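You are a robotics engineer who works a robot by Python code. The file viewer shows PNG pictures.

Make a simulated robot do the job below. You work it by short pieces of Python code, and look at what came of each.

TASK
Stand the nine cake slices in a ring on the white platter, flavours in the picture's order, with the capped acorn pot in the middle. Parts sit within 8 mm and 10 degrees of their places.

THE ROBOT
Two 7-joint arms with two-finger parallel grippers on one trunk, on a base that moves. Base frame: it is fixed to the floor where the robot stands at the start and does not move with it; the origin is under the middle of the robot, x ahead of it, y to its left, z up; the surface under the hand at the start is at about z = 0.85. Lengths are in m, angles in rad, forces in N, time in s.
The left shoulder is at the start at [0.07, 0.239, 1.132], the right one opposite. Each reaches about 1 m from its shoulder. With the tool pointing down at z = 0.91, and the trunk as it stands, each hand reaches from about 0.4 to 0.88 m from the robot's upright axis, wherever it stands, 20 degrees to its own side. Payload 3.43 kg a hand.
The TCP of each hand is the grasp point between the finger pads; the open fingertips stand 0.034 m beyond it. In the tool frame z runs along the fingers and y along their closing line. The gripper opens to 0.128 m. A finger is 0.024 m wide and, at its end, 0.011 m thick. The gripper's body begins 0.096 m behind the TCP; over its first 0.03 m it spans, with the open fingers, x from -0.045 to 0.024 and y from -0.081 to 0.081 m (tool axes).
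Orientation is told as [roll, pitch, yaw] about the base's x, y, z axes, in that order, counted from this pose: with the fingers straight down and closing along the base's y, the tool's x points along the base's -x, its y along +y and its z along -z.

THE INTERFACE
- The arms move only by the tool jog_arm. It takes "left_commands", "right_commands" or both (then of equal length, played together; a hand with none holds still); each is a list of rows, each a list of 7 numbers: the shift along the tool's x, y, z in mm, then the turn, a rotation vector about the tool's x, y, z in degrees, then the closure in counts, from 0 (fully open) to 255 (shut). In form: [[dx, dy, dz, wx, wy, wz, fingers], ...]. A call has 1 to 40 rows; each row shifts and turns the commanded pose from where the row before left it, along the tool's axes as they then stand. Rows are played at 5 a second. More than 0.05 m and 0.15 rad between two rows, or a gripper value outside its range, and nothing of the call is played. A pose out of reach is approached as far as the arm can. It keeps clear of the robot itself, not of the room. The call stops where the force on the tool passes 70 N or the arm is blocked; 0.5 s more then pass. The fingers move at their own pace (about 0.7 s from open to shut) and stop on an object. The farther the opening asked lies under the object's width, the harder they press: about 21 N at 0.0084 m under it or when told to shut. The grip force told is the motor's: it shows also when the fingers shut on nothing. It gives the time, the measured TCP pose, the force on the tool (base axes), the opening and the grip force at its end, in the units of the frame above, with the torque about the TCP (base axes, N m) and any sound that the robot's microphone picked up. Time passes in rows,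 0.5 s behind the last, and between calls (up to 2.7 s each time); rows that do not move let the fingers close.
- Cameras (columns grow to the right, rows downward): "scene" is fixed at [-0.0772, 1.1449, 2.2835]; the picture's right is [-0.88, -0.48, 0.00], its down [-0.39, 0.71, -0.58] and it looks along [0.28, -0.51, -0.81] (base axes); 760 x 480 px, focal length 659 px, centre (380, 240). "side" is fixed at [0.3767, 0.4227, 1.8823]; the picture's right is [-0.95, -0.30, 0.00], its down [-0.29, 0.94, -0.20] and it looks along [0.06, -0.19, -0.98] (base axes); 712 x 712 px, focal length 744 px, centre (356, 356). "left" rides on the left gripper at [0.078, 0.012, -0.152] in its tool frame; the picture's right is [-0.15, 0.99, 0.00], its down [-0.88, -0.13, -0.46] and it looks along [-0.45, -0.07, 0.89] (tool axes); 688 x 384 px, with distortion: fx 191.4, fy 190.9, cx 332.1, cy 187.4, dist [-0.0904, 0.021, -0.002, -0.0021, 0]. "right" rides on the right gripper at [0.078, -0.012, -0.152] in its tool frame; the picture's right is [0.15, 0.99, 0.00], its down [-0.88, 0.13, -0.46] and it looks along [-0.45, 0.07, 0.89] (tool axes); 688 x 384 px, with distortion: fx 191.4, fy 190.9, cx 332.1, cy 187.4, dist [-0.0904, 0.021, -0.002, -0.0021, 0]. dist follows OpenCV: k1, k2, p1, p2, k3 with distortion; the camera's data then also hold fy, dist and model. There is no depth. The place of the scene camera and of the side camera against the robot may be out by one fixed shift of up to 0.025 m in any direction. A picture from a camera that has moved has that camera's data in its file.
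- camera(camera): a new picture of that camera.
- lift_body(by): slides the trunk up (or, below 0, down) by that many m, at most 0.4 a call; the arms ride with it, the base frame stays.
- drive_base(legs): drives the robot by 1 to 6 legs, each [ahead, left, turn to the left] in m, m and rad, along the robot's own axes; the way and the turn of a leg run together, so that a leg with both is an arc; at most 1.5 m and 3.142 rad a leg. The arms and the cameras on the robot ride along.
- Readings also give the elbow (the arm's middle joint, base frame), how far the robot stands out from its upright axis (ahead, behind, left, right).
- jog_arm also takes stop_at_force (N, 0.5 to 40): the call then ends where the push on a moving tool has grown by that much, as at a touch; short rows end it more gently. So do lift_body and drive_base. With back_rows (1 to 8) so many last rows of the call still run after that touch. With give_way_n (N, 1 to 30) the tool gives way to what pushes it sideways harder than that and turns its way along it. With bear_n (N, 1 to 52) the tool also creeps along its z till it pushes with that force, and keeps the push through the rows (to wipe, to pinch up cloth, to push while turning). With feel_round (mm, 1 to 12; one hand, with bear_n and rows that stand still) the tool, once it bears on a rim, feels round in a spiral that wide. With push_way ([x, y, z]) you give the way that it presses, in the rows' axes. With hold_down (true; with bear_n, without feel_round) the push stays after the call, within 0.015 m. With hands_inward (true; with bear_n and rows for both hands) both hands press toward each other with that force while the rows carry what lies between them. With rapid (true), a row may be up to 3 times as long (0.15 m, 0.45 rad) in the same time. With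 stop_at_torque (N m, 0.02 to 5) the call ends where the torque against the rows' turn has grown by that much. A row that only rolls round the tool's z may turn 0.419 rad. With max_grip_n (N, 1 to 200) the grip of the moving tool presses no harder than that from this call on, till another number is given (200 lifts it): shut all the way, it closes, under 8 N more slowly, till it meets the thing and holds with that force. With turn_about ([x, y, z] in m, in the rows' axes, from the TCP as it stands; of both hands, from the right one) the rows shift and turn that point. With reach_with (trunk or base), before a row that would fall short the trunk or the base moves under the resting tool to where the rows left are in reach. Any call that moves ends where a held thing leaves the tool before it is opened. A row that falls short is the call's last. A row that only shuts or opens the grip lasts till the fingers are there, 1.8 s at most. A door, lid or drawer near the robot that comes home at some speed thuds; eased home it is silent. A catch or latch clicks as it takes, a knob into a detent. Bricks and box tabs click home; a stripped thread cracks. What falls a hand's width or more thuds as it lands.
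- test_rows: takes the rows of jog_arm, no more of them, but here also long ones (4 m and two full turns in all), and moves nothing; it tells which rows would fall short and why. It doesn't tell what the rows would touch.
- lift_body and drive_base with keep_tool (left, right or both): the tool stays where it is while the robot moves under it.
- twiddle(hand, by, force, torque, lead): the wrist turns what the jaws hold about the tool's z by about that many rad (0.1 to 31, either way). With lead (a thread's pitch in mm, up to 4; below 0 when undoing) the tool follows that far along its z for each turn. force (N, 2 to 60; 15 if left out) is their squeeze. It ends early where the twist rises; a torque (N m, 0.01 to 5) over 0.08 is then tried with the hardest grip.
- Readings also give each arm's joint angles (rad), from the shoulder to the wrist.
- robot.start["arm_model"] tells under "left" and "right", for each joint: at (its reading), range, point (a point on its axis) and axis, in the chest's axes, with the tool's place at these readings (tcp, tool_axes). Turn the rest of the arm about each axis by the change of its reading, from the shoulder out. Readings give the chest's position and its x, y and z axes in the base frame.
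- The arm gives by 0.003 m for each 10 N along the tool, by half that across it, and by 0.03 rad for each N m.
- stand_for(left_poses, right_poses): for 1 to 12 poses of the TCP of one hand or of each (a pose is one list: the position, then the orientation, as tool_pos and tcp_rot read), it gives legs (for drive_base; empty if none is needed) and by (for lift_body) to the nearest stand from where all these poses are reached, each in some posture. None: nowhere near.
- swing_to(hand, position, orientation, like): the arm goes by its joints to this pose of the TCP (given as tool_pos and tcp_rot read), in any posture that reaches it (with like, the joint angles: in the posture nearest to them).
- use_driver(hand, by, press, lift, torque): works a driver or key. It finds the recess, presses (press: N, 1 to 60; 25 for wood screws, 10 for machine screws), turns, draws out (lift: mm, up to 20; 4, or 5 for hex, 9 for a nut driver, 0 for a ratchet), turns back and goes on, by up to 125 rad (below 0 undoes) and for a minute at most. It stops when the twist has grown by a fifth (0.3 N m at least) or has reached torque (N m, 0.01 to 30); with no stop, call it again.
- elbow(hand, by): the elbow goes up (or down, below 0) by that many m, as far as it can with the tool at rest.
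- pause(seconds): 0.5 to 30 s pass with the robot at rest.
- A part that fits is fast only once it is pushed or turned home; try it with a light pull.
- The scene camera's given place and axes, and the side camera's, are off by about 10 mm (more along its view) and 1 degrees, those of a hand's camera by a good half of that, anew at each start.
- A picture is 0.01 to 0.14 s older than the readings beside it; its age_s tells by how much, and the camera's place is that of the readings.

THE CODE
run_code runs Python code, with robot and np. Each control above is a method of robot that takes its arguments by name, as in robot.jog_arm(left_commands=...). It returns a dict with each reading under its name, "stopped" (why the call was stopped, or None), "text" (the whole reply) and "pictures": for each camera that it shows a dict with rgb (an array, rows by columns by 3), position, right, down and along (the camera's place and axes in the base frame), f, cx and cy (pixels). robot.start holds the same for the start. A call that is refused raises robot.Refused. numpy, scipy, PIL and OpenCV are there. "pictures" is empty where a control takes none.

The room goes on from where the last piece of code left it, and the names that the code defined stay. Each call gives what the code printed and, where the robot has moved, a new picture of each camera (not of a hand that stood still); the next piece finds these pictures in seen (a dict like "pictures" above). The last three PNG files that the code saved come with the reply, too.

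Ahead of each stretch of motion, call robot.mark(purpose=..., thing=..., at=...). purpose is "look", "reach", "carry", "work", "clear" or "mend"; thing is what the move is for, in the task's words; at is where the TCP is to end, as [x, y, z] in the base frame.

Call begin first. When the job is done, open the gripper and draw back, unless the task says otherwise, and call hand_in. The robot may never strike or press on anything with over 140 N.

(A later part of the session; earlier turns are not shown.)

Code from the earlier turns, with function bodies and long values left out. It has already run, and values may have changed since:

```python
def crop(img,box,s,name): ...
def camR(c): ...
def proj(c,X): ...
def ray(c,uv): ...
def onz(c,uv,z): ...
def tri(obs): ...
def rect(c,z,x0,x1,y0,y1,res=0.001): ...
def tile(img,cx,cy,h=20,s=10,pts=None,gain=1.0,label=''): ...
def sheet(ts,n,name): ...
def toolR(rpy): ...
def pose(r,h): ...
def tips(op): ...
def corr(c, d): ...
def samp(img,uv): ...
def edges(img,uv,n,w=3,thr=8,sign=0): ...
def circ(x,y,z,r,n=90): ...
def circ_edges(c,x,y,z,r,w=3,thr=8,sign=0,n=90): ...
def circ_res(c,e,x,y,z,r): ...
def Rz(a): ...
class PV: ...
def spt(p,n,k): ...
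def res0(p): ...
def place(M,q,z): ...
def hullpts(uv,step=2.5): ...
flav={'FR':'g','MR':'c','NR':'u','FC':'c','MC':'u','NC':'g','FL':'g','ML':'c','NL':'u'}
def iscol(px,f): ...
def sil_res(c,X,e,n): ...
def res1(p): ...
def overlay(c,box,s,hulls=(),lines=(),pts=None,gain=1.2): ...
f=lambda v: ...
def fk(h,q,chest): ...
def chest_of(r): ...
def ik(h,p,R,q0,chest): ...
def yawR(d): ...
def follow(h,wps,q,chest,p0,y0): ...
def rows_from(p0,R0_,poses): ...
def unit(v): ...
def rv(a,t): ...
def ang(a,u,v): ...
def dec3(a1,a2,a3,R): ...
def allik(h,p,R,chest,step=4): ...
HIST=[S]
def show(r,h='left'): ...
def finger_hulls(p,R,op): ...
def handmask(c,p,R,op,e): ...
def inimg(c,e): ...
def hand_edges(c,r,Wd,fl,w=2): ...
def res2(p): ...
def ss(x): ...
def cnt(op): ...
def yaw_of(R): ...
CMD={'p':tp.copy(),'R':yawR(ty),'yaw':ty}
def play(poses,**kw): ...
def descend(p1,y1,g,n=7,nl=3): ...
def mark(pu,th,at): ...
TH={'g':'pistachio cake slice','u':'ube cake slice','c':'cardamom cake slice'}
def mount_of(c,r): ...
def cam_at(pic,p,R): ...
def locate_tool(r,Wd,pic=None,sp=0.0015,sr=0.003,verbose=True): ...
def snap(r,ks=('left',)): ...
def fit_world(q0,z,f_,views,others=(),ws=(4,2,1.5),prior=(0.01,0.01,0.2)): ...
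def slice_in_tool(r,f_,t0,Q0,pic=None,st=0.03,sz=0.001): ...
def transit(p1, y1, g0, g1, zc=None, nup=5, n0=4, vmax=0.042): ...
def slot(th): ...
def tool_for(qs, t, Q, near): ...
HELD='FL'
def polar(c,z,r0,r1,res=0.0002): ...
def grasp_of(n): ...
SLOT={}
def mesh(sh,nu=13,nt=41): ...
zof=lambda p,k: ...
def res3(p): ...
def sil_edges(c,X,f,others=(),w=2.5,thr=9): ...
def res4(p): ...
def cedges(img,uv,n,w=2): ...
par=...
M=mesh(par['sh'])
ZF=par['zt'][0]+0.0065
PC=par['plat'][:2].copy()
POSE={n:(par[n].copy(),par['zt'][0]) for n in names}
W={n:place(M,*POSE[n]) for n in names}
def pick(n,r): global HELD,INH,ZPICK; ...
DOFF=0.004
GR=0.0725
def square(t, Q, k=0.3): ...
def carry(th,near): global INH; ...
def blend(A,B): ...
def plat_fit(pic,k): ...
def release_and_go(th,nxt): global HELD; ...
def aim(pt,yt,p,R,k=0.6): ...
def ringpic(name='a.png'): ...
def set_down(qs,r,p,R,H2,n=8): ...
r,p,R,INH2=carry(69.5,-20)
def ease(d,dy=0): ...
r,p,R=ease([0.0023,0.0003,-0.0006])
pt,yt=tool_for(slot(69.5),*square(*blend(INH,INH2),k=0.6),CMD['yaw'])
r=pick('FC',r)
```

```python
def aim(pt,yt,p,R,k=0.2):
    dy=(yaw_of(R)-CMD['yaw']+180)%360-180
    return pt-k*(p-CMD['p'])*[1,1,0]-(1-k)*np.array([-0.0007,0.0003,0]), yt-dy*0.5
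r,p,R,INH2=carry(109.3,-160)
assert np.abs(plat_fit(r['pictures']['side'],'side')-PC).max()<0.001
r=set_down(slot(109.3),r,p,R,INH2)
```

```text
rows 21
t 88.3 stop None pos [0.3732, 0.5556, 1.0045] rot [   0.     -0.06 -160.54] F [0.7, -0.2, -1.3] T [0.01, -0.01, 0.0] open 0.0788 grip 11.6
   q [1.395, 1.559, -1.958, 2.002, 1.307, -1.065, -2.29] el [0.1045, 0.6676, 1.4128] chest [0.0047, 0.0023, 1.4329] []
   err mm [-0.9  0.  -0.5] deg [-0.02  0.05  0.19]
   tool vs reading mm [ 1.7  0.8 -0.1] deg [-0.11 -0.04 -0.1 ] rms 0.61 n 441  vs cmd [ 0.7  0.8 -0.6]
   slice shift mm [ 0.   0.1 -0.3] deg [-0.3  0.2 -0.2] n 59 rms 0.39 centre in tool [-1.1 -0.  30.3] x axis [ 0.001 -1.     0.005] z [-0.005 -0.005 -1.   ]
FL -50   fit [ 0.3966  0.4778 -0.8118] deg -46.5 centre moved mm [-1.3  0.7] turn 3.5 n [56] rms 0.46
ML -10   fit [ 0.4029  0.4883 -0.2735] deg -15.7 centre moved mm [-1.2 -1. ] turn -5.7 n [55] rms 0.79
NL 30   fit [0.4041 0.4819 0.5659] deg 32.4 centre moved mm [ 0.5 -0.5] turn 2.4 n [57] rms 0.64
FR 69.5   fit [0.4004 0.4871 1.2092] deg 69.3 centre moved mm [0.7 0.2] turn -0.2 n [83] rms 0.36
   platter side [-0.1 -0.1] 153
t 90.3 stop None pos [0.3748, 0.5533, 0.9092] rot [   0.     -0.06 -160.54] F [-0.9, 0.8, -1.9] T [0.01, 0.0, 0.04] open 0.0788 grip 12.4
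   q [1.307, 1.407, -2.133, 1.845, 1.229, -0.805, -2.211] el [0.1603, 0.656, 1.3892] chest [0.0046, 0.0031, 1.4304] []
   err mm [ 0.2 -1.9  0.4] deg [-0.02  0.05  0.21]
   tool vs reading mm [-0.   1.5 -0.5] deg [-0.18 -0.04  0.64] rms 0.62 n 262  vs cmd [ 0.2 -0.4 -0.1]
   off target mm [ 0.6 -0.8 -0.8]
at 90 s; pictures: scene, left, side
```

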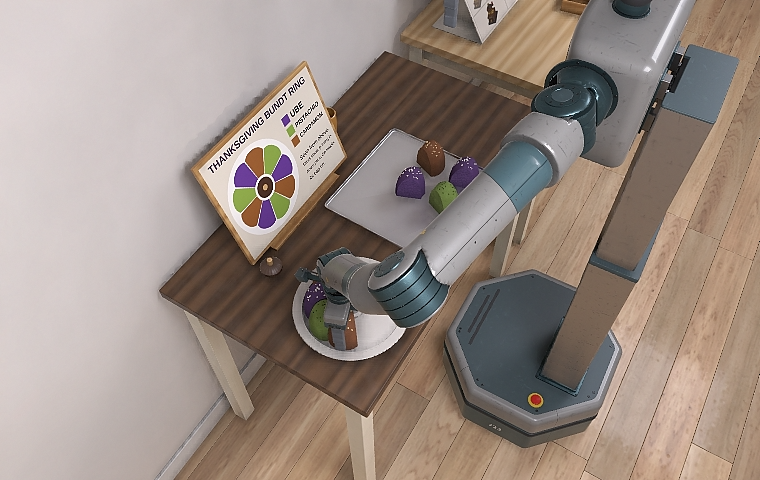

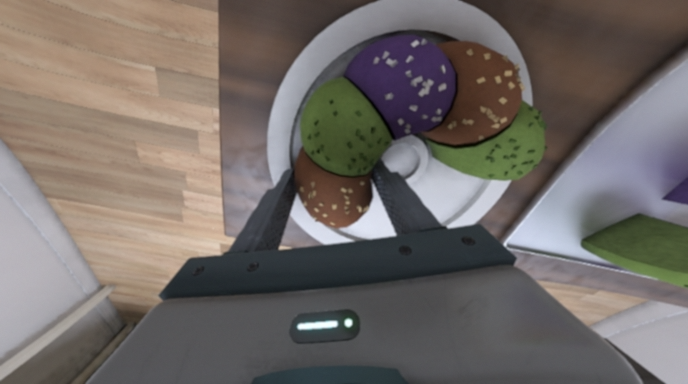

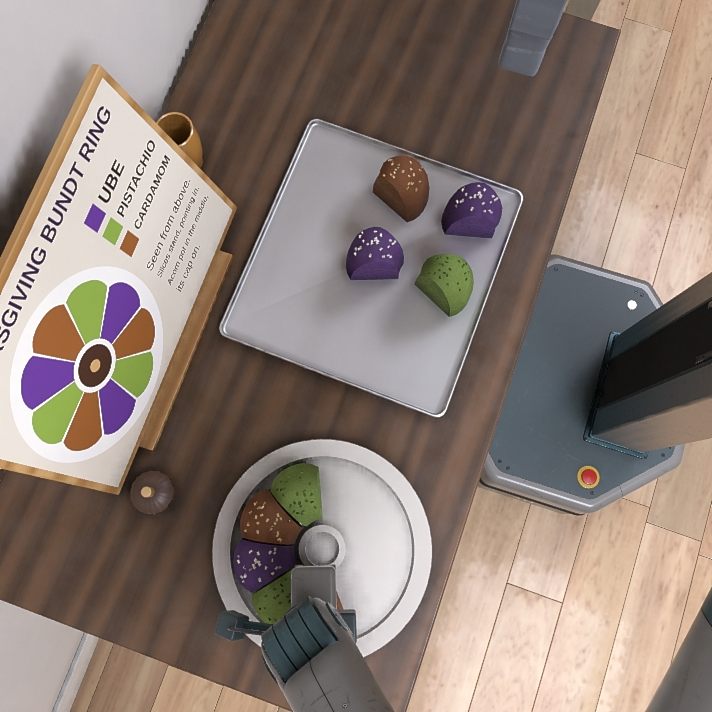

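```python
r=release_and_go(109.3,'MC')
r=pick('MC',r); ringpic()
```

```text
t 90.9 stop None pos [0.375, 0.5538, 0.9089] rot [   0.     -0.06 -160.54] F [0.4, -0.4, -0.4] T [-0.03, 0.02, 0.02] open 0.0938 grip 0.1
   q [1.306, 1.405, -2.131, 1.841, 1.234, -0.803, -2.217] el [0.1606, 0.6586, 1.3887] chest [0.0044, 0.0029, 1.4304] []
   err mm [ 0.4 -1.4  0.1] deg [-0.02  0.05  0.21]
t 95.7 stop None pos [0.4539, 0.08, 0.9853] rot [  0.     0.   -90.58] F [0.8, -0.1, -1.1] T [0.01, -0.01, 0.03] open 0.0938 grip 0.0
   q [1.229, 0.483, -1.773, 2.047, 1.127, -1.403, 0.052] el [0.4395, 0.4097, 1.2949] chest [0.004, 0.0003, 1.4321] []
   err mm [1.2 0.1 0.3] deg [0.   0.   0.14]
   tool vs reading mm [-1.3  0.  -0.8] deg [ 0.02 -0.   -0.06] rms 0.28 n 222  vs cmd [-0.1  0.1 -0.5]
   fit [ 0.3803  0.0806 -0.0106] deg -0.6 centre moved mm [ 0.1 -0. ] turn 0.1 n [78] rms 0.23
t 97.4 stop None pos [0.4522, 0.081, 0.9057] rot [ -0.06   0.11 -90.81] F [0.1, -0.4, 0.0] T [-0.01, 0.01, 0.01] open 0.0938 grip 0.0
   q [1.121, 0.456, -1.84, 1.906, 1.012, -1.297, 0.003] el [0.4255, 0.4016, 1.2492] chest [0.004, 0.0002, 1.4316] []
   err mm [-1.1  1.4  1.5] deg [ 0.12  0.06 -0.05]
   tool vs reading mm [ 0.5 -0.5 -1.9] deg [-0.07  0.04  0.08] rms 0.42 n 149  vs cmd [-0.7  0.8 -0.3]
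   slice shift mm [-0.1  0.1  0.2] deg [ 0.1 -0.   0.5] n 72 rms 0.4 centre in tool [-0.6  0.  30.8] x axis [ 0.008  1.    -0.002] z [-0.001 -0.002 -1.   ]
t 98.6 stop None pos [0.4522, 0.0812, 0.9053] rot [ -0.17   0.   -90.81] F [-1.6, 0.6, -0.6] T [0.02, -0.03, 0.0] open 0.0788 grip 12.0
   q [1.121, 0.457, -1.838, 1.904, 1.014, -1.295, 0.0] el [0.4255, 0.4016, 1.2492] chest [0.0059, 0.0005, 1.4308] []
   err mm [-1.1  1.6  1.1] deg [ 0.    0.17 -0.05]
   slice shift mm [ 0.1 -0.2  0.4] deg [ 0.1 -0.  -0.1] n 58 rms 0.44 centre in tool [-0.7  0.1 30.4] x axis [ 0.007  1.    -0.002] z [-0.002 -0.002 -1.   ]
at 99 s; pictures: scene, left, side, a.png
```

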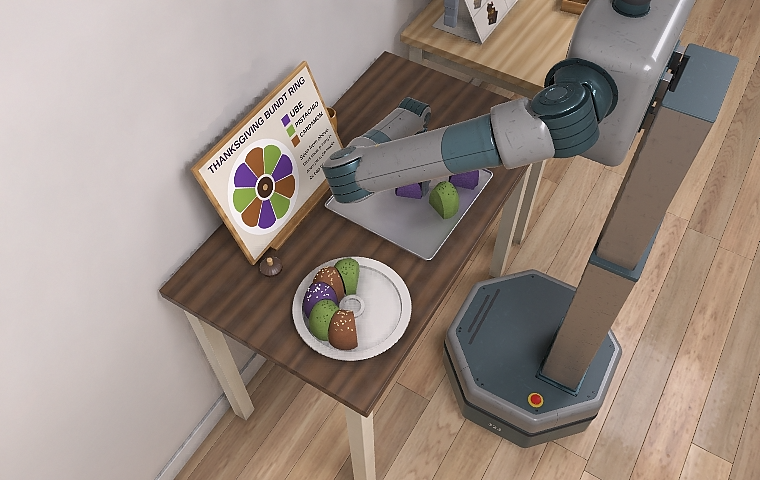

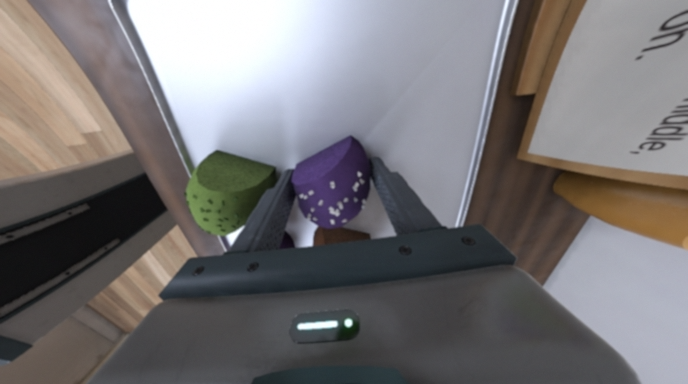

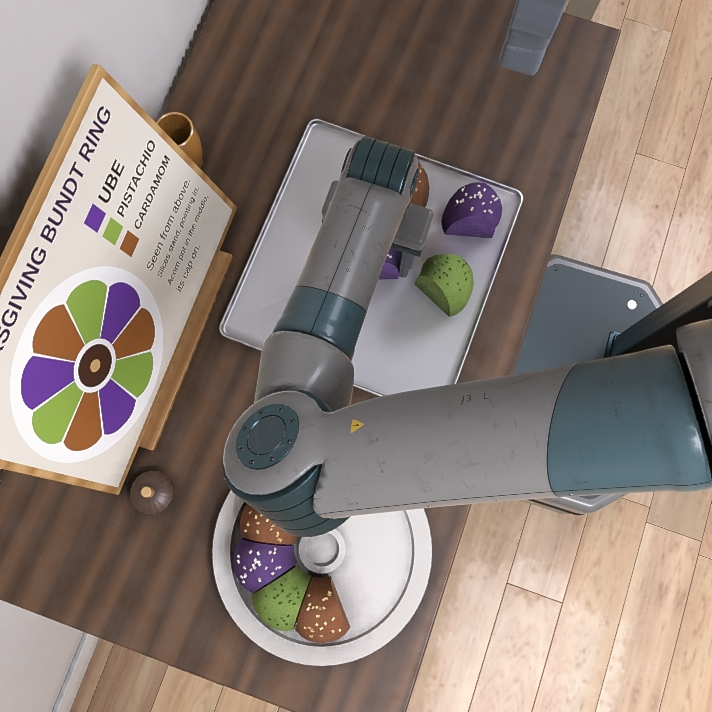

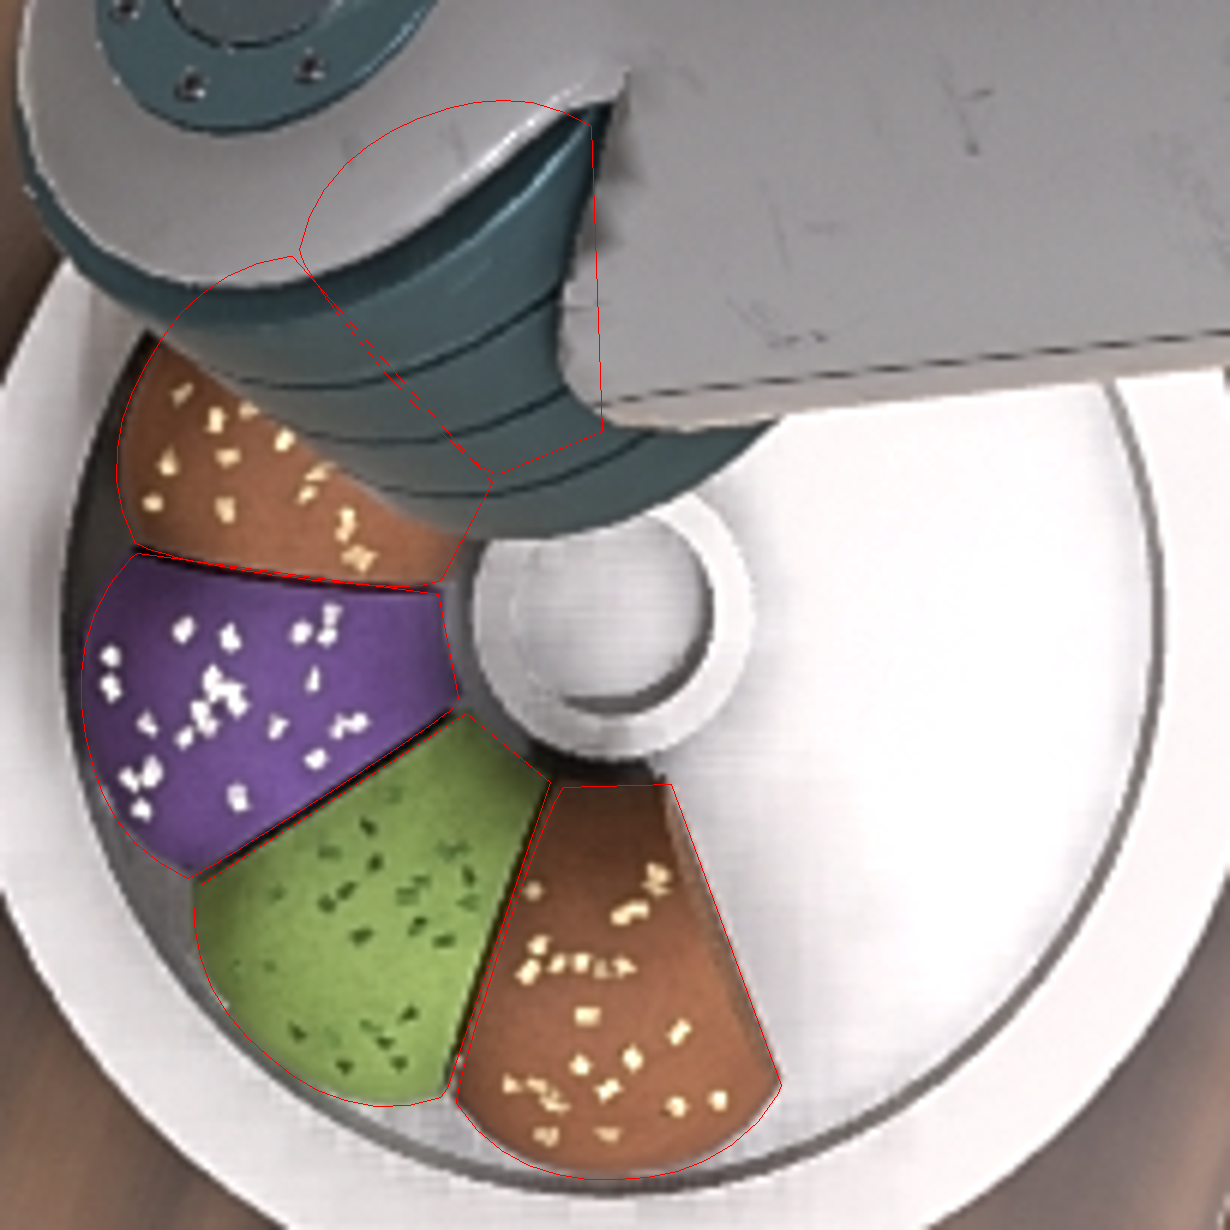

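```python
POSE['FL']=(np.array([0.3972,0.4775,-0.822]),ZF); W['FL']=place(M,*POSE['FL'])
r,p,R,INH2=carry(148.9,60)
assert np.abs(plat_fit(r['pictures']['side'],'side')-PC).max()<0.001
r=set_down(slot(148.9),r,p,R,INH2)
```

```text
rows 30
t 105.6 stop None pos [0.3323, 0.5222, 1.0032] rot [ 0.06 -0.06 58.56] F [0.0, -2.2, -0.7] T [0.02, 0.02, 0.03] open 0.0789 grip 12.4
   q [0.929, 1.606, -1.557, 2.159, 1.201, -1.047, 1.676] el [0.0826, 0.6678, 1.4176] chest [0.0039, 0.0036, 1.4303] []
   err mm [-0.5  0.3 -1.8] deg [ 0.08  0.02 -0.23]
   tool vs reading mm [ 0.6 -1.1  1. ] deg [0.01 0.02 0.11] rms 0.49 n 194  vs cmd [ 0.1 -0.7 -0.8]
   slice shift mm [ 0.  -0.2 -0.2] deg [-0.2  0.1 -0.2] n 55 rms 0.37 centre in tool [-0.9  0.2 30.6] x axis [ 0.003  1.    -0.   ] z [ 0.001 -0.    -1.   ]
FL -50   fit [ 0.3983  0.478  -0.8393] deg -48.1 centre moved mm [-1.  -0.4] turn 1.9 n [86] rms 0.46
ML -10   fit [ 0.4007  0.4797 -0.1388] deg -8.0 centre moved mm [-1.4 -0.1] turn 2.0 n [40] rms 0.74
NL 30   fit [0.4019 0.485  0.523 ] deg 30.0 centre moved mm [-0.1 -0.1] turn -0.0 n [1] rms 0.01
FR 69.5   fit [0.3972 0.489  1.1898] deg 68.2 centre moved mm [-1.2  1.6] turn -1.3 n [10] rms 0.47
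FC 109.3   fit [0.3972 0.4868 1.9076] deg 109.3 centre moved mm [0. 0.] turn 0.0 n [0] rms 0.0
   platter side [-0.2 -0.1] 147
t 107.6 stop None pos [0.3324, 0.5228, 0.9115] rot [ 0.06  0.11 58.84] F [0.1, 1.2, -1.4] T [-0.02, -0.02, 0.0] open 0.0789 grip 11.9
   q [0.873, 1.463, -1.714, 1.997, 1.063, -0.867, 1.758] el [0.1276, 0.6609, 1.3809] chest [0.0042, 0.0029, 1.4314] []
   err mm [-0.9  1.1  0.6] deg [-0.07  0.11  0.05]
   tool vs reading mm [ 2.2 -1.6 -1.8] deg [ 0.13  0.02 -0.03] rms 0.51 n 117  vs cmd [ 1.2 -0.5 -1.2]
   off target mm [ 1.8 -0.6 -0.1]
at 108 s; pictures: scene, left, side
```

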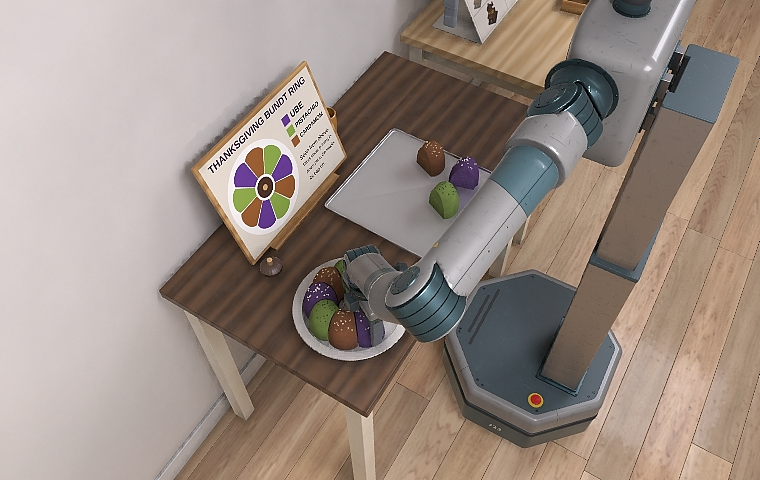

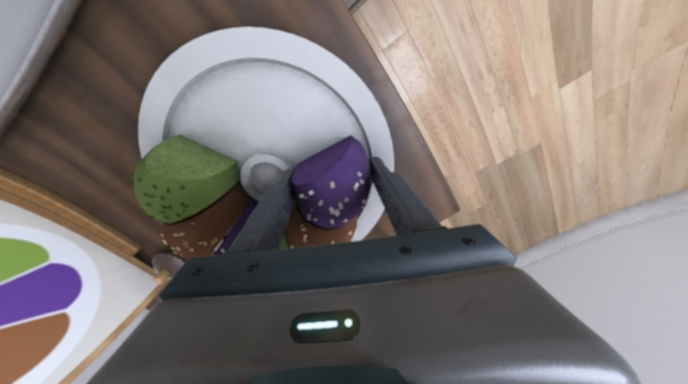

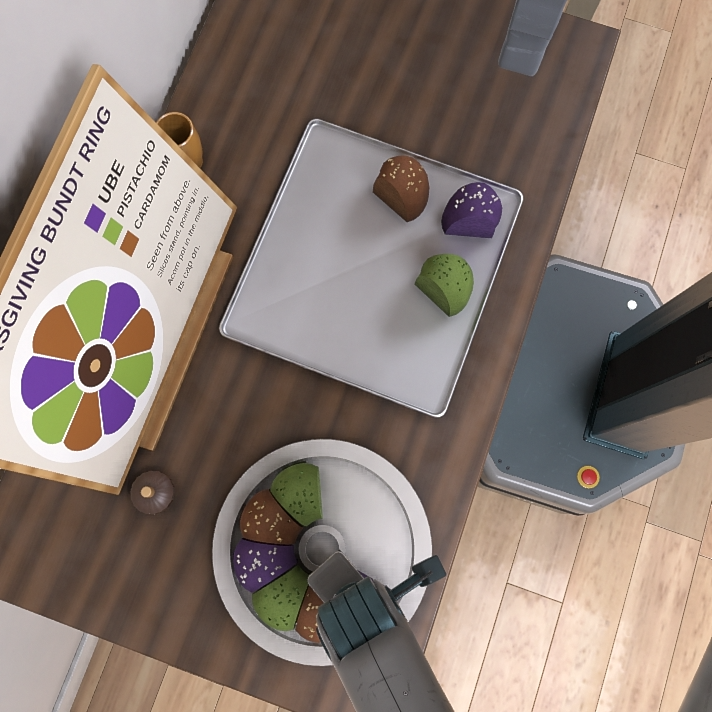

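```python
BOW=0.03
def transit(p1,y1,g0,g1,zc=None,nup=5,n0=4,vmax=0.042):
    p0,y0=CMD['p'].copy(),CMD['yaw']; p1=np.array(p1,float); zc=zc or p1[2]
    nx=int(np.ceil(max(np.linalg.norm(p1[:2]-p0[:2])/vmax,abs(np.radians(y1-y0))/0.14)*1.3)); nx=max(nx,5)
    u=(np.arange(nx)+0.5)/nx; v=np.minimum(ss(u/0.22),ss((1-u)/0.22)); s=np.r_[np.zeros(n0),np.cumsum(v)/v.sum()]
    N=len(s); out=[]
    for i in range(1,N+1):
        a=s[i-1]; z=p0[2]+(zc-p0[2])*ss(i/nup)+(p1[2]-zc)*ss((i-(N-4))/4)
        out.append((np.r_[p0[:2]+(p1[:2]-p0[:2])*a+[BOW*np.sin(np.pi*a),0],z],yawR(y0+(y1-y0)*a),g0 if i<=nup+1 else g1))
    t=robot.test_rows(left_commands=rows_from(CMD['p'],CMD['R'],out))['text']; assert 'every row' in t,t
    CMD['yaw']=y1; return out
r=release_and_go(148.9,'NC')
r=pick('NC',r); ringpic()
overlay(corr(robot.camera(camera='scene')['pictures']['scene'],par['scene']),(285,245,420,365),8,[W[n] for n in SLOT]).save('b.png')
```

```text
t 108.2 stop None pos [0.3333, 0.5229, 0.9098] rot [ 0.06  0.11 58.84] F [0.2, -0.1, -0.6] T [0.02, 0.0, 0.0] open 0.0938 grip 0.0
   q [0.873, 1.463, -1.714, 1.991, 1.068, -0.866, 1.752] el [0.1276, 0.6609, 1.3809] chest [0.004, 0.0028, 1.4315] []
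   err mm [-0.   1.2 -1.1] deg [-0.07  0.11  0.05]
t 114.6 stop None pos [0.3479, 0.0864, 0.984] rot [  0.    -0.11 -96.6 ] F [0.6, -0.1, 1.0] T [-0.05, -0.01, 0.03] open 0.0938 grip 0.0
   q [1.164, 0.48, -1.854, 2.314, 0.981, -1.491, 0.225] el [0.4297, 0.4086, 1.2686] chest [0.0051, 0.0002, 1.4324] []
   err mm [ 0.4  0.5 -1. ] deg [-0.11  0.01  0.18]
   tool vs reading mm [-0.3 -1.3  0.7] deg [-0.04  0.04 -0.06] rms 0.26 n 158  vs cmd [ 0.1 -0.8 -0.3]
   fit [0.4193 0.0766 3.0124] deg 172.6 centre moved mm [-0.1  0.1] turn -0.6 n [85] rms 0.21
t 116.5 stop None pos [0.3479, 0.086, 0.9031] rot [  0.    -0.11 -96.6 ] F [-0.2, -0.9, -0.3] T [0.01, -0.02, -0.03] open 0.0938 grip 0.0
   q [1.056, 0.471, -1.936, 2.154, 0.84, -1.377, 0.161] el [0.4075, 0.4099, 1.2277] chest [0.0051, 0.0001, 1.4326] []
   err mm [-0.   0.2 -0.9] deg [-0.11  0.01  0.24]
   tool vs reading mm [-0.1 -0.5  0. ] deg [-0.03  0.07  0.03] rms 0.39 n 107  vs cmd [-0.1 -0.4 -0.9]
   slice shift mm [ 0.   0.  -0.1] deg [-0.1  0.  -0.5] n 85 rms 0.42 centre in tool [ 0.4 -0.4 30.3] x axis [ 0.012 -1.     0.002] z [-0.004 -0.002 -1.   ]
t 117.6 stop None pos [0.3479, 0.0864, 0.9034] rot [  0.11  -0.11 -96.6 ] F [0.3, -0.2, 0.2] T [0.01, -0.01, -0.01] open 0.0787 grip 12.6
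   q [1.056, 0.471, -1.936, 2.155, 0.838, -1.379, 0.162] el [0.4076, 0.4081, 1.225] chest [0.0051, 0.0002, 1.4326] []
   err mm [-0.   0.6 -0.6] deg [-0.13 -0.1   0.24]
   slice shift mm [-0.7  0.2 -0. ] deg [-0.2 -0.  -0.3] n 68 rms 0.46 centre in tool [ 0.2  0.3 30.4] x axis [ 0.017 -1.     0.001] z [-0.007 -0.001 -1.   ]
at 118 s; pictures: scene, left, side, a.png, b.png
```

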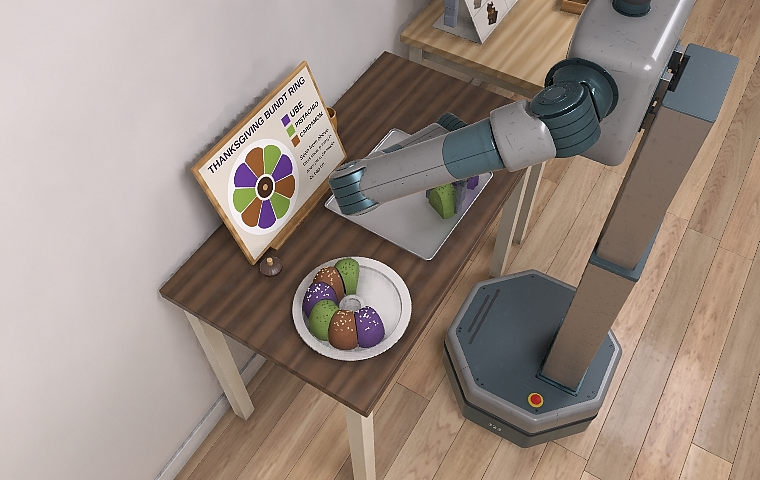

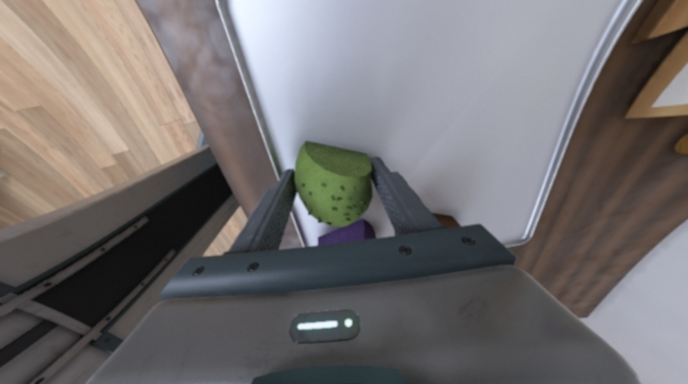

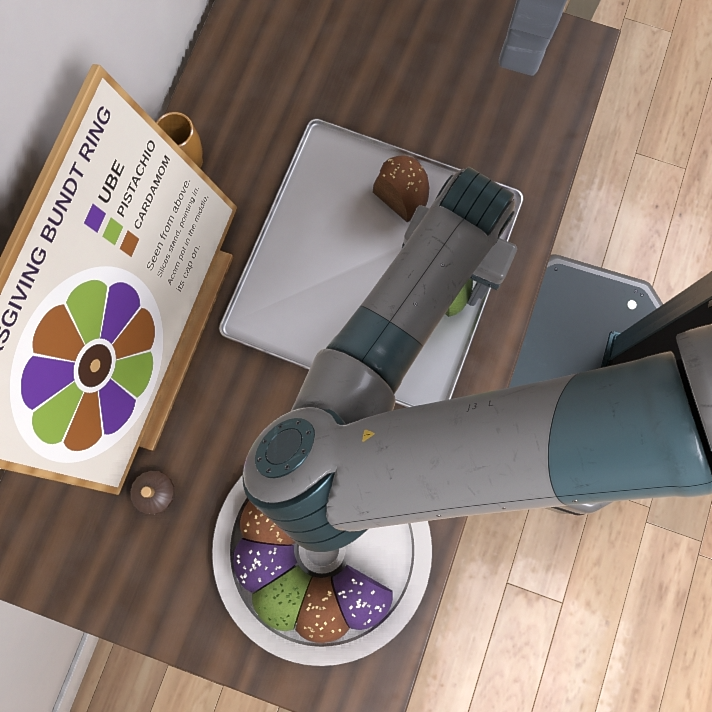

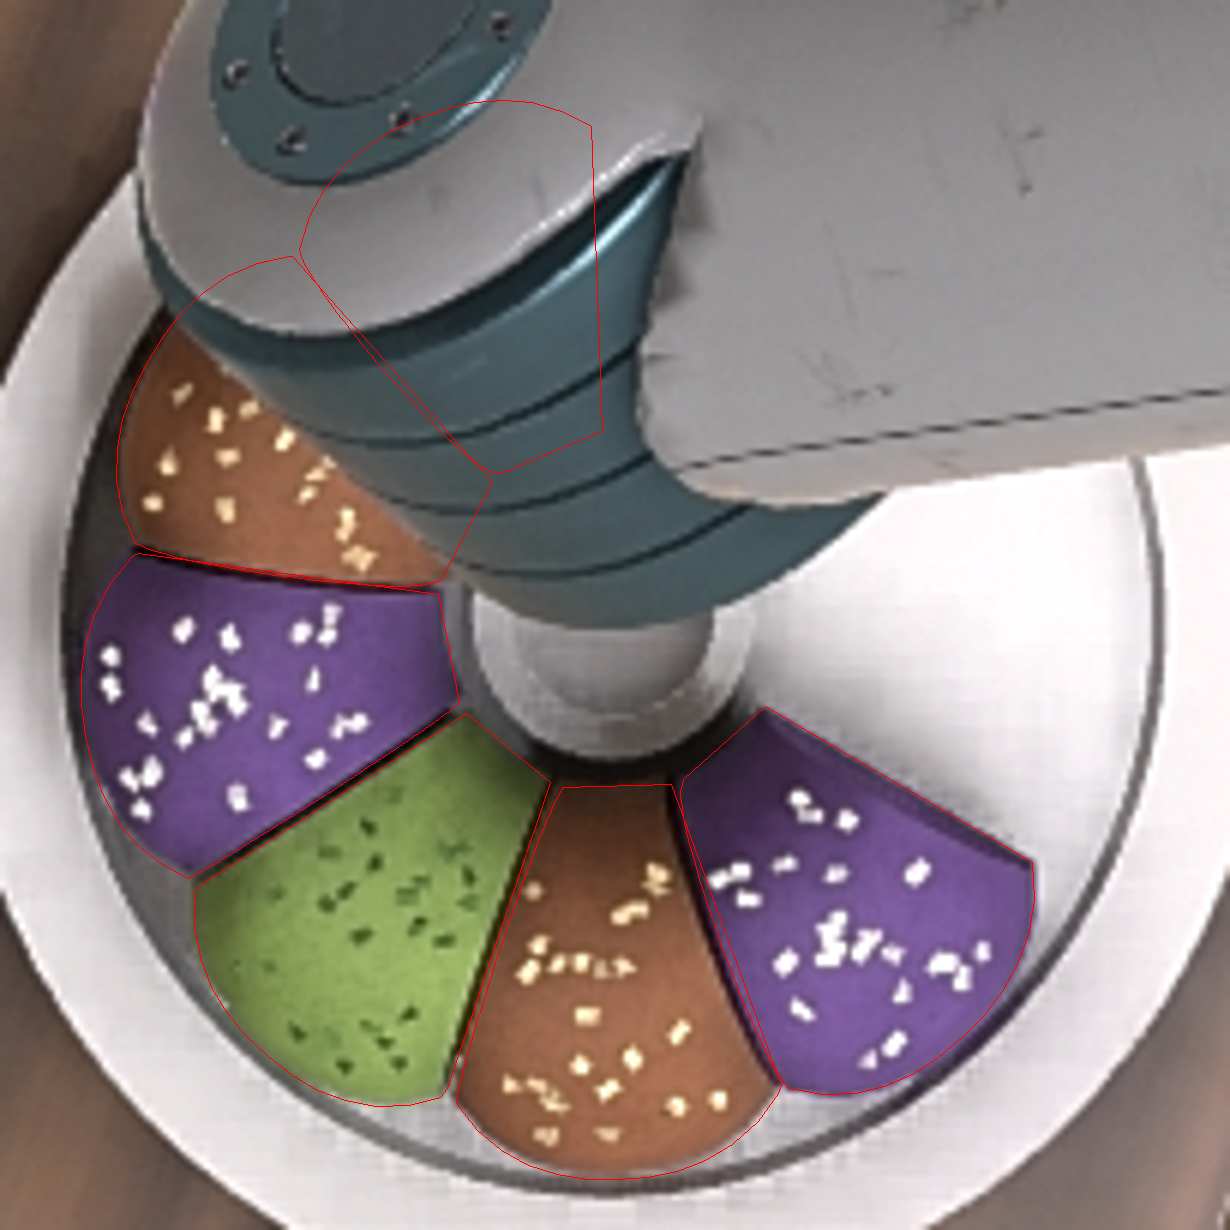

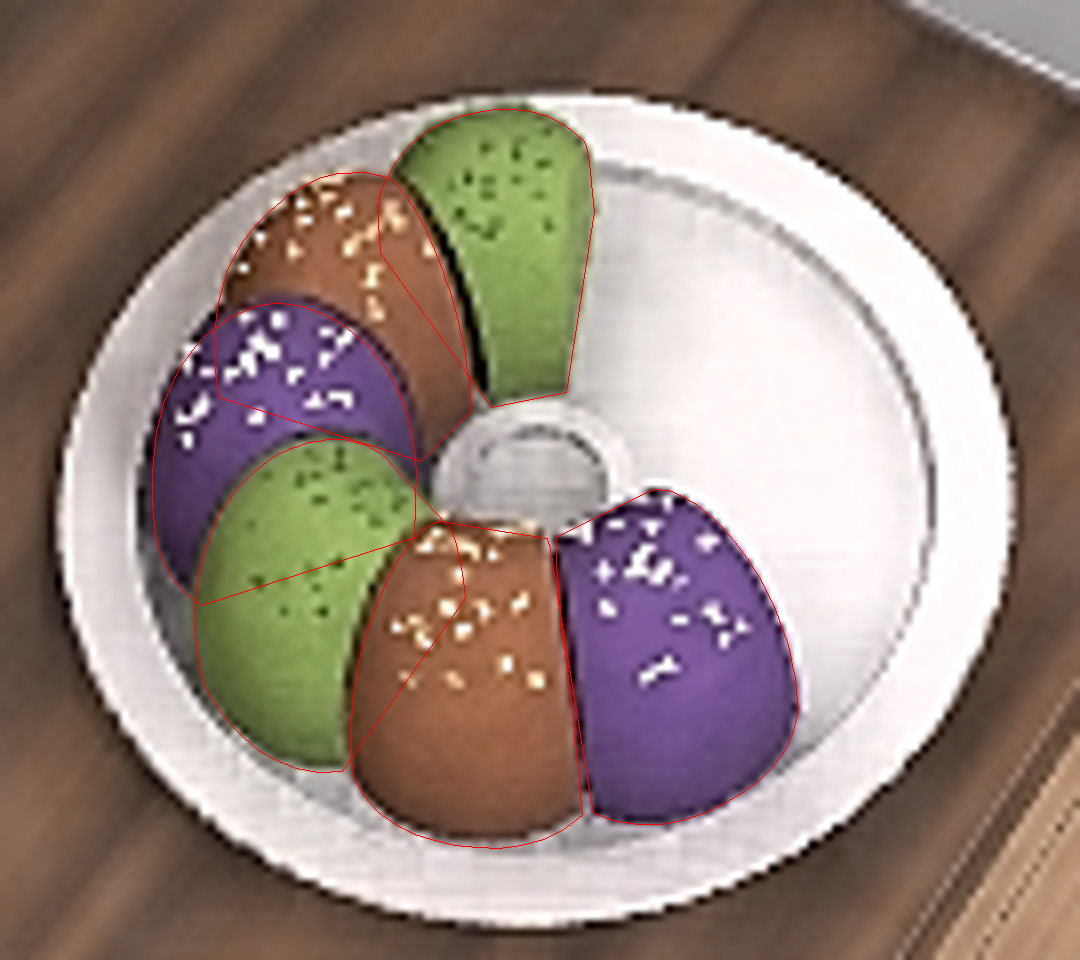

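```python
TANG={189.0:-0.0005,229.2:-0.001}
def slot(th):
    a=np.radians(th); return np.r_[PC+DOFF*np.array([np.cos(a),np.sin(a)])+TANG.get(th,0)*np.array([-np.sin(a),np.cos(a)]),a]
def aim(pt,yt,p,R,k=0.3):
    dy=(yaw_of(R)-CMD['yaw']+180)%360-180
    return pt-k*(p-CMD['p'])*[1,1,0]-(1-k)*np.array([-0.0002,0.0,0]), yt-dy*0.5
BOW=0.04
r,p,R,INH2=carry(189.0,-80)
assert np.abs(plat_fit(r['pictures']['side'],'side')-PC).max()<0.001
r=set_down(slot(189.0),r,p,R,INH2)
```

```text
rows 17
t 121.6 stop None pos [0.3233, 0.4716, 1.0064] rot [ -0.06   0.17 -80.62] F [0.1, -0.1, -1.1] T [-0.02, 0.01, -0.01] open 0.0786 grip 12.2
   q [1.25, 1.553, -1.901, 2.281, 1.098, -1.101, -0.559] el [0.105, 0.6686, 1.4136] chest [0.0044, 0.0035, 1.4335] []
   err mm [0.6 0.3 1.4] deg [0.16 0.08 0.09]
   tool vs reading mm [ 0.1 -1.2 -0.8] deg [-0.01 -0.18  0.87] rms 0.64 n 355  vs cmd [ 0.7 -0.9  0.6]
   slice shift mm [ 0.2  0.2 -0.4] deg [-0.   0.2  0.1] n 66 rms 0.48 centre in tool [-0.   0.1 30.8] x axis [ 0.015 -1.     0.005] z [-0.007 -0.005 -1.   ]
FL -50   fit [ 0.4005  0.4764 -0.8772] deg -50.3 centre moved mm [-0.9 -3.7] turn -0.3 n [30] rms 1.21
ML -10   fit [ 0.4007  0.4817 -0.1543] deg -8.8 centre moved mm [-1.5  0.8] turn 1.2 n [45] rms 0.73
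NL 30   fit [0.4028 0.483  0.5605] deg 32.1 centre moved mm [-0.6  0.3] turn 2.1 n [44] rms 0.56
FR 69.5   fit [0.3984 0.4877 1.1985] deg 68.7 centre moved mm [-0.6  0.5] turn -0.8 n [60] rms 0.45
FC 109.3   fit [0.3958 0.4856 1.8796] deg 107.7 centre moved mm [ 0.5 -0.6] turn -1.6 n [58] rms 0.3
MC 148.9   fit [0.3954 0.4863 2.6136] deg 149.7 centre moved mm [-0.3  0.2] turn 0.8 n [76] rms 0.53
   platter side [-0.2 -0.2] 145
t 123.7 stop None pos [0.3227, 0.4724, 0.9095] rot [ -0.11   0.23 -80.96] F [-0.4, 1.9, 7.1] T [0.02, 0.14, -0.03] open 0.079 grip 12.5
   q [1.075, 1.405, -1.969, 2.103, 0.935, -0.897, -0.466] el [0.151, 0.6561, 1.3736] chest [0.0042, 0.0034, 1.4329] []
   err mm [0.  0.8 1. ] deg [ 0.21  0.15 -0.03]
   tool vs reading mm [ 0.1 -0.7  0.7] deg [-0.17 -0.1   0.75] rms 0.74 n 297  vs cmd [0.2 0.  1.7]
   off target mm [0.1 0.3 0.3]
at 124 s; pictures: scene, left, side
```

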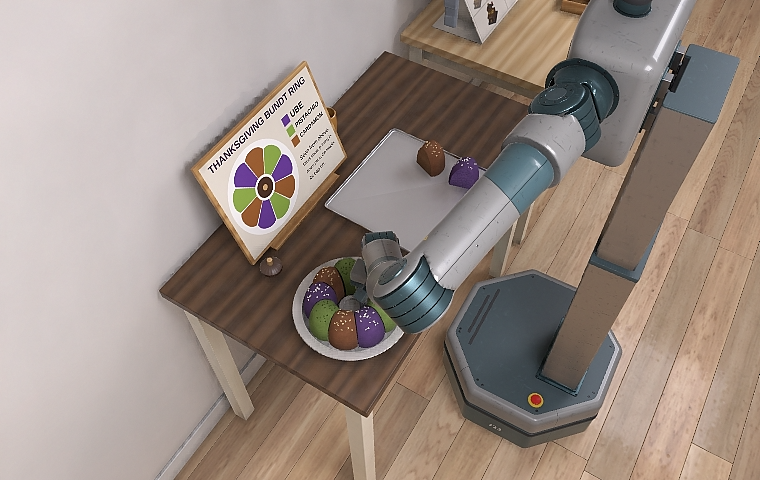

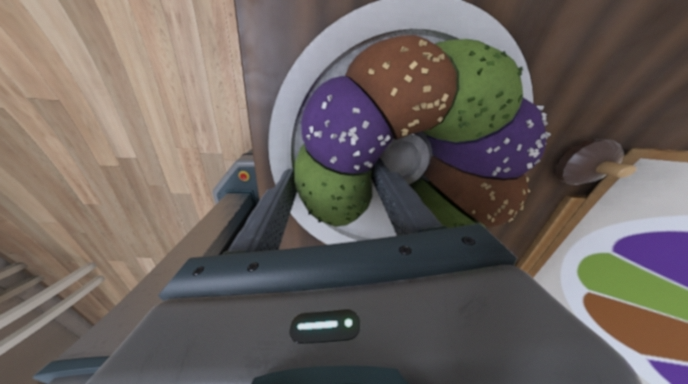

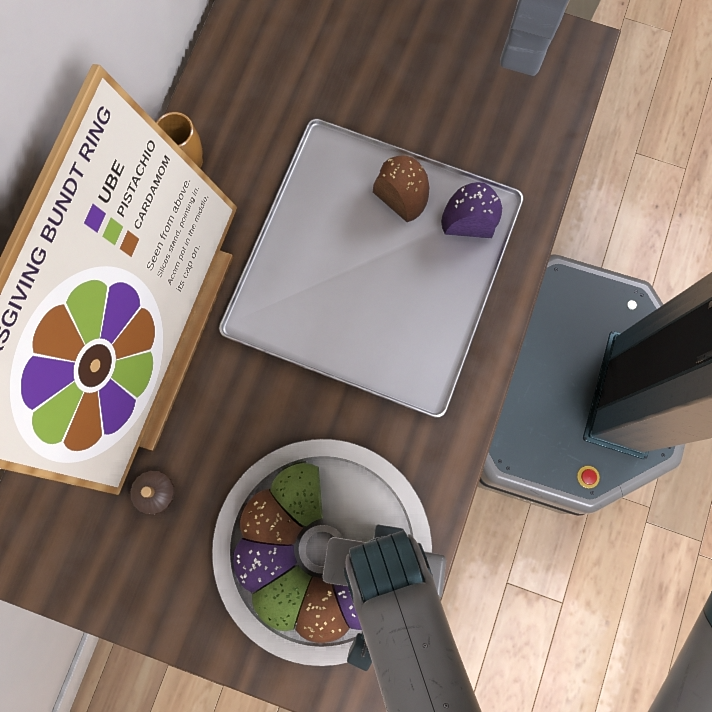

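```python
CAPV=r; BOW=0.0
r=release_and_go(189.0,'MR')
r=pick('MR',r); ringpic()
```

```text
t 125.2 stop None pos [0.3227, 0.4726, 0.9097] rot [ -0.11   0.11 -80.96] F [-0.1, 0.0, -0.3] T [0.0, -0.05, 0.04] open 0.094 grip 0.1
   q [1.075, 1.407, -1.967, 2.105, 0.937, -0.897, -0.468] el [0.151, 0.6561, 1.3736] chest [0.0041, 0.0035, 1.4324] []
   err mm [0.  1.  1.2] deg [ 0.1   0.13 -0.03]
t 130.7 stop None pos [0.448, -0.0308, 0.9856] rot [ -0.17  -0.06 -95.51] F [-0.1, -0.3, 0.2] T [0.05, 0.0, 0.01] open 0.094 grip 0.0
   q [1.197, 0.223, -1.733, 1.89, 1.143, -1.463, 0.051] el [0.4619, 0.3005, 1.2743] chest [0.0053, 0.0006, 1.4316] []
   err mm [0.4 1.3 0.6] deg [-0.04  0.18  0.15]
   tool vs reading mm [-0.  -0.1 -0.2] deg [ 0.03 -0.   -0.18] rms 0.34 n 130  vs cmd [0.3 1.2 0.4]
   fit [ 0.5198 -0.0386  3.051 ] deg 174.8 centre moved mm [-0.  0.] turn 0.5 n [70] rms 0.29
t 133.0 stop None pos [0.4484, -0.0304, 0.902] rot [ -0.17   0.   -95.68] F [0.7, 0.1, 0.1] T [-0.01, 0.01, 0.01] open 0.094 grip 0.0
   q [1.096, 0.204, -1.81, 1.747, 1.04, -1.351, -0.009] el [0.4457, 0.295, 1.2316] chest [0.0053, 0.0005, 1.4313] []
   err mm [ 0.8  2.  -1.5] deg [ 0.02  0.17 -0.03]
   tool vs reading mm [-0.  -0.9  0.5] deg [ 0.03  0.06 -0.03] rms 0.43 n 129  vs cmd [ 0.7  1.2 -1.1]
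   slice shift mm [-0.   0.  -0.2] deg [-0.1  0.1 -0.1] n 71 rms 0.44 centre in tool [-0.9 -0.5 29.8] x axis [ 0.002 -1.     0.005] z [-0.001 -0.005 -1.   ]
t 134.5 stop None pos [0.4479, -0.0315, 0.9044] rot [ -0.17   0.   -95.68] F [-0.8, -0.2, 0.4] T [-0.02, 0.03, -0.04] open 0.0789 grip 12.6
   q [1.096, 0.202, -1.808, 1.747, 1.042, -1.353, -0.009] el [0.4466, 0.2936, 1.2301] chest [0.0053, 0.0004, 1.4313] []
   err mm [0.3 0.9 0.9] deg [ 0.02  0.17 -0.03]
   slice shift mm [-0.6 -0.7 -0.5] deg [-0.   0.1  0.1] n 51 rms 0.52 centre in tool [-0.2  0.1 30.3] x axis [-0.    -1.     0.007] z [-0.002 -0.007 -1.   ]
at 135 s; pictures: scene, left, side, a.png
```

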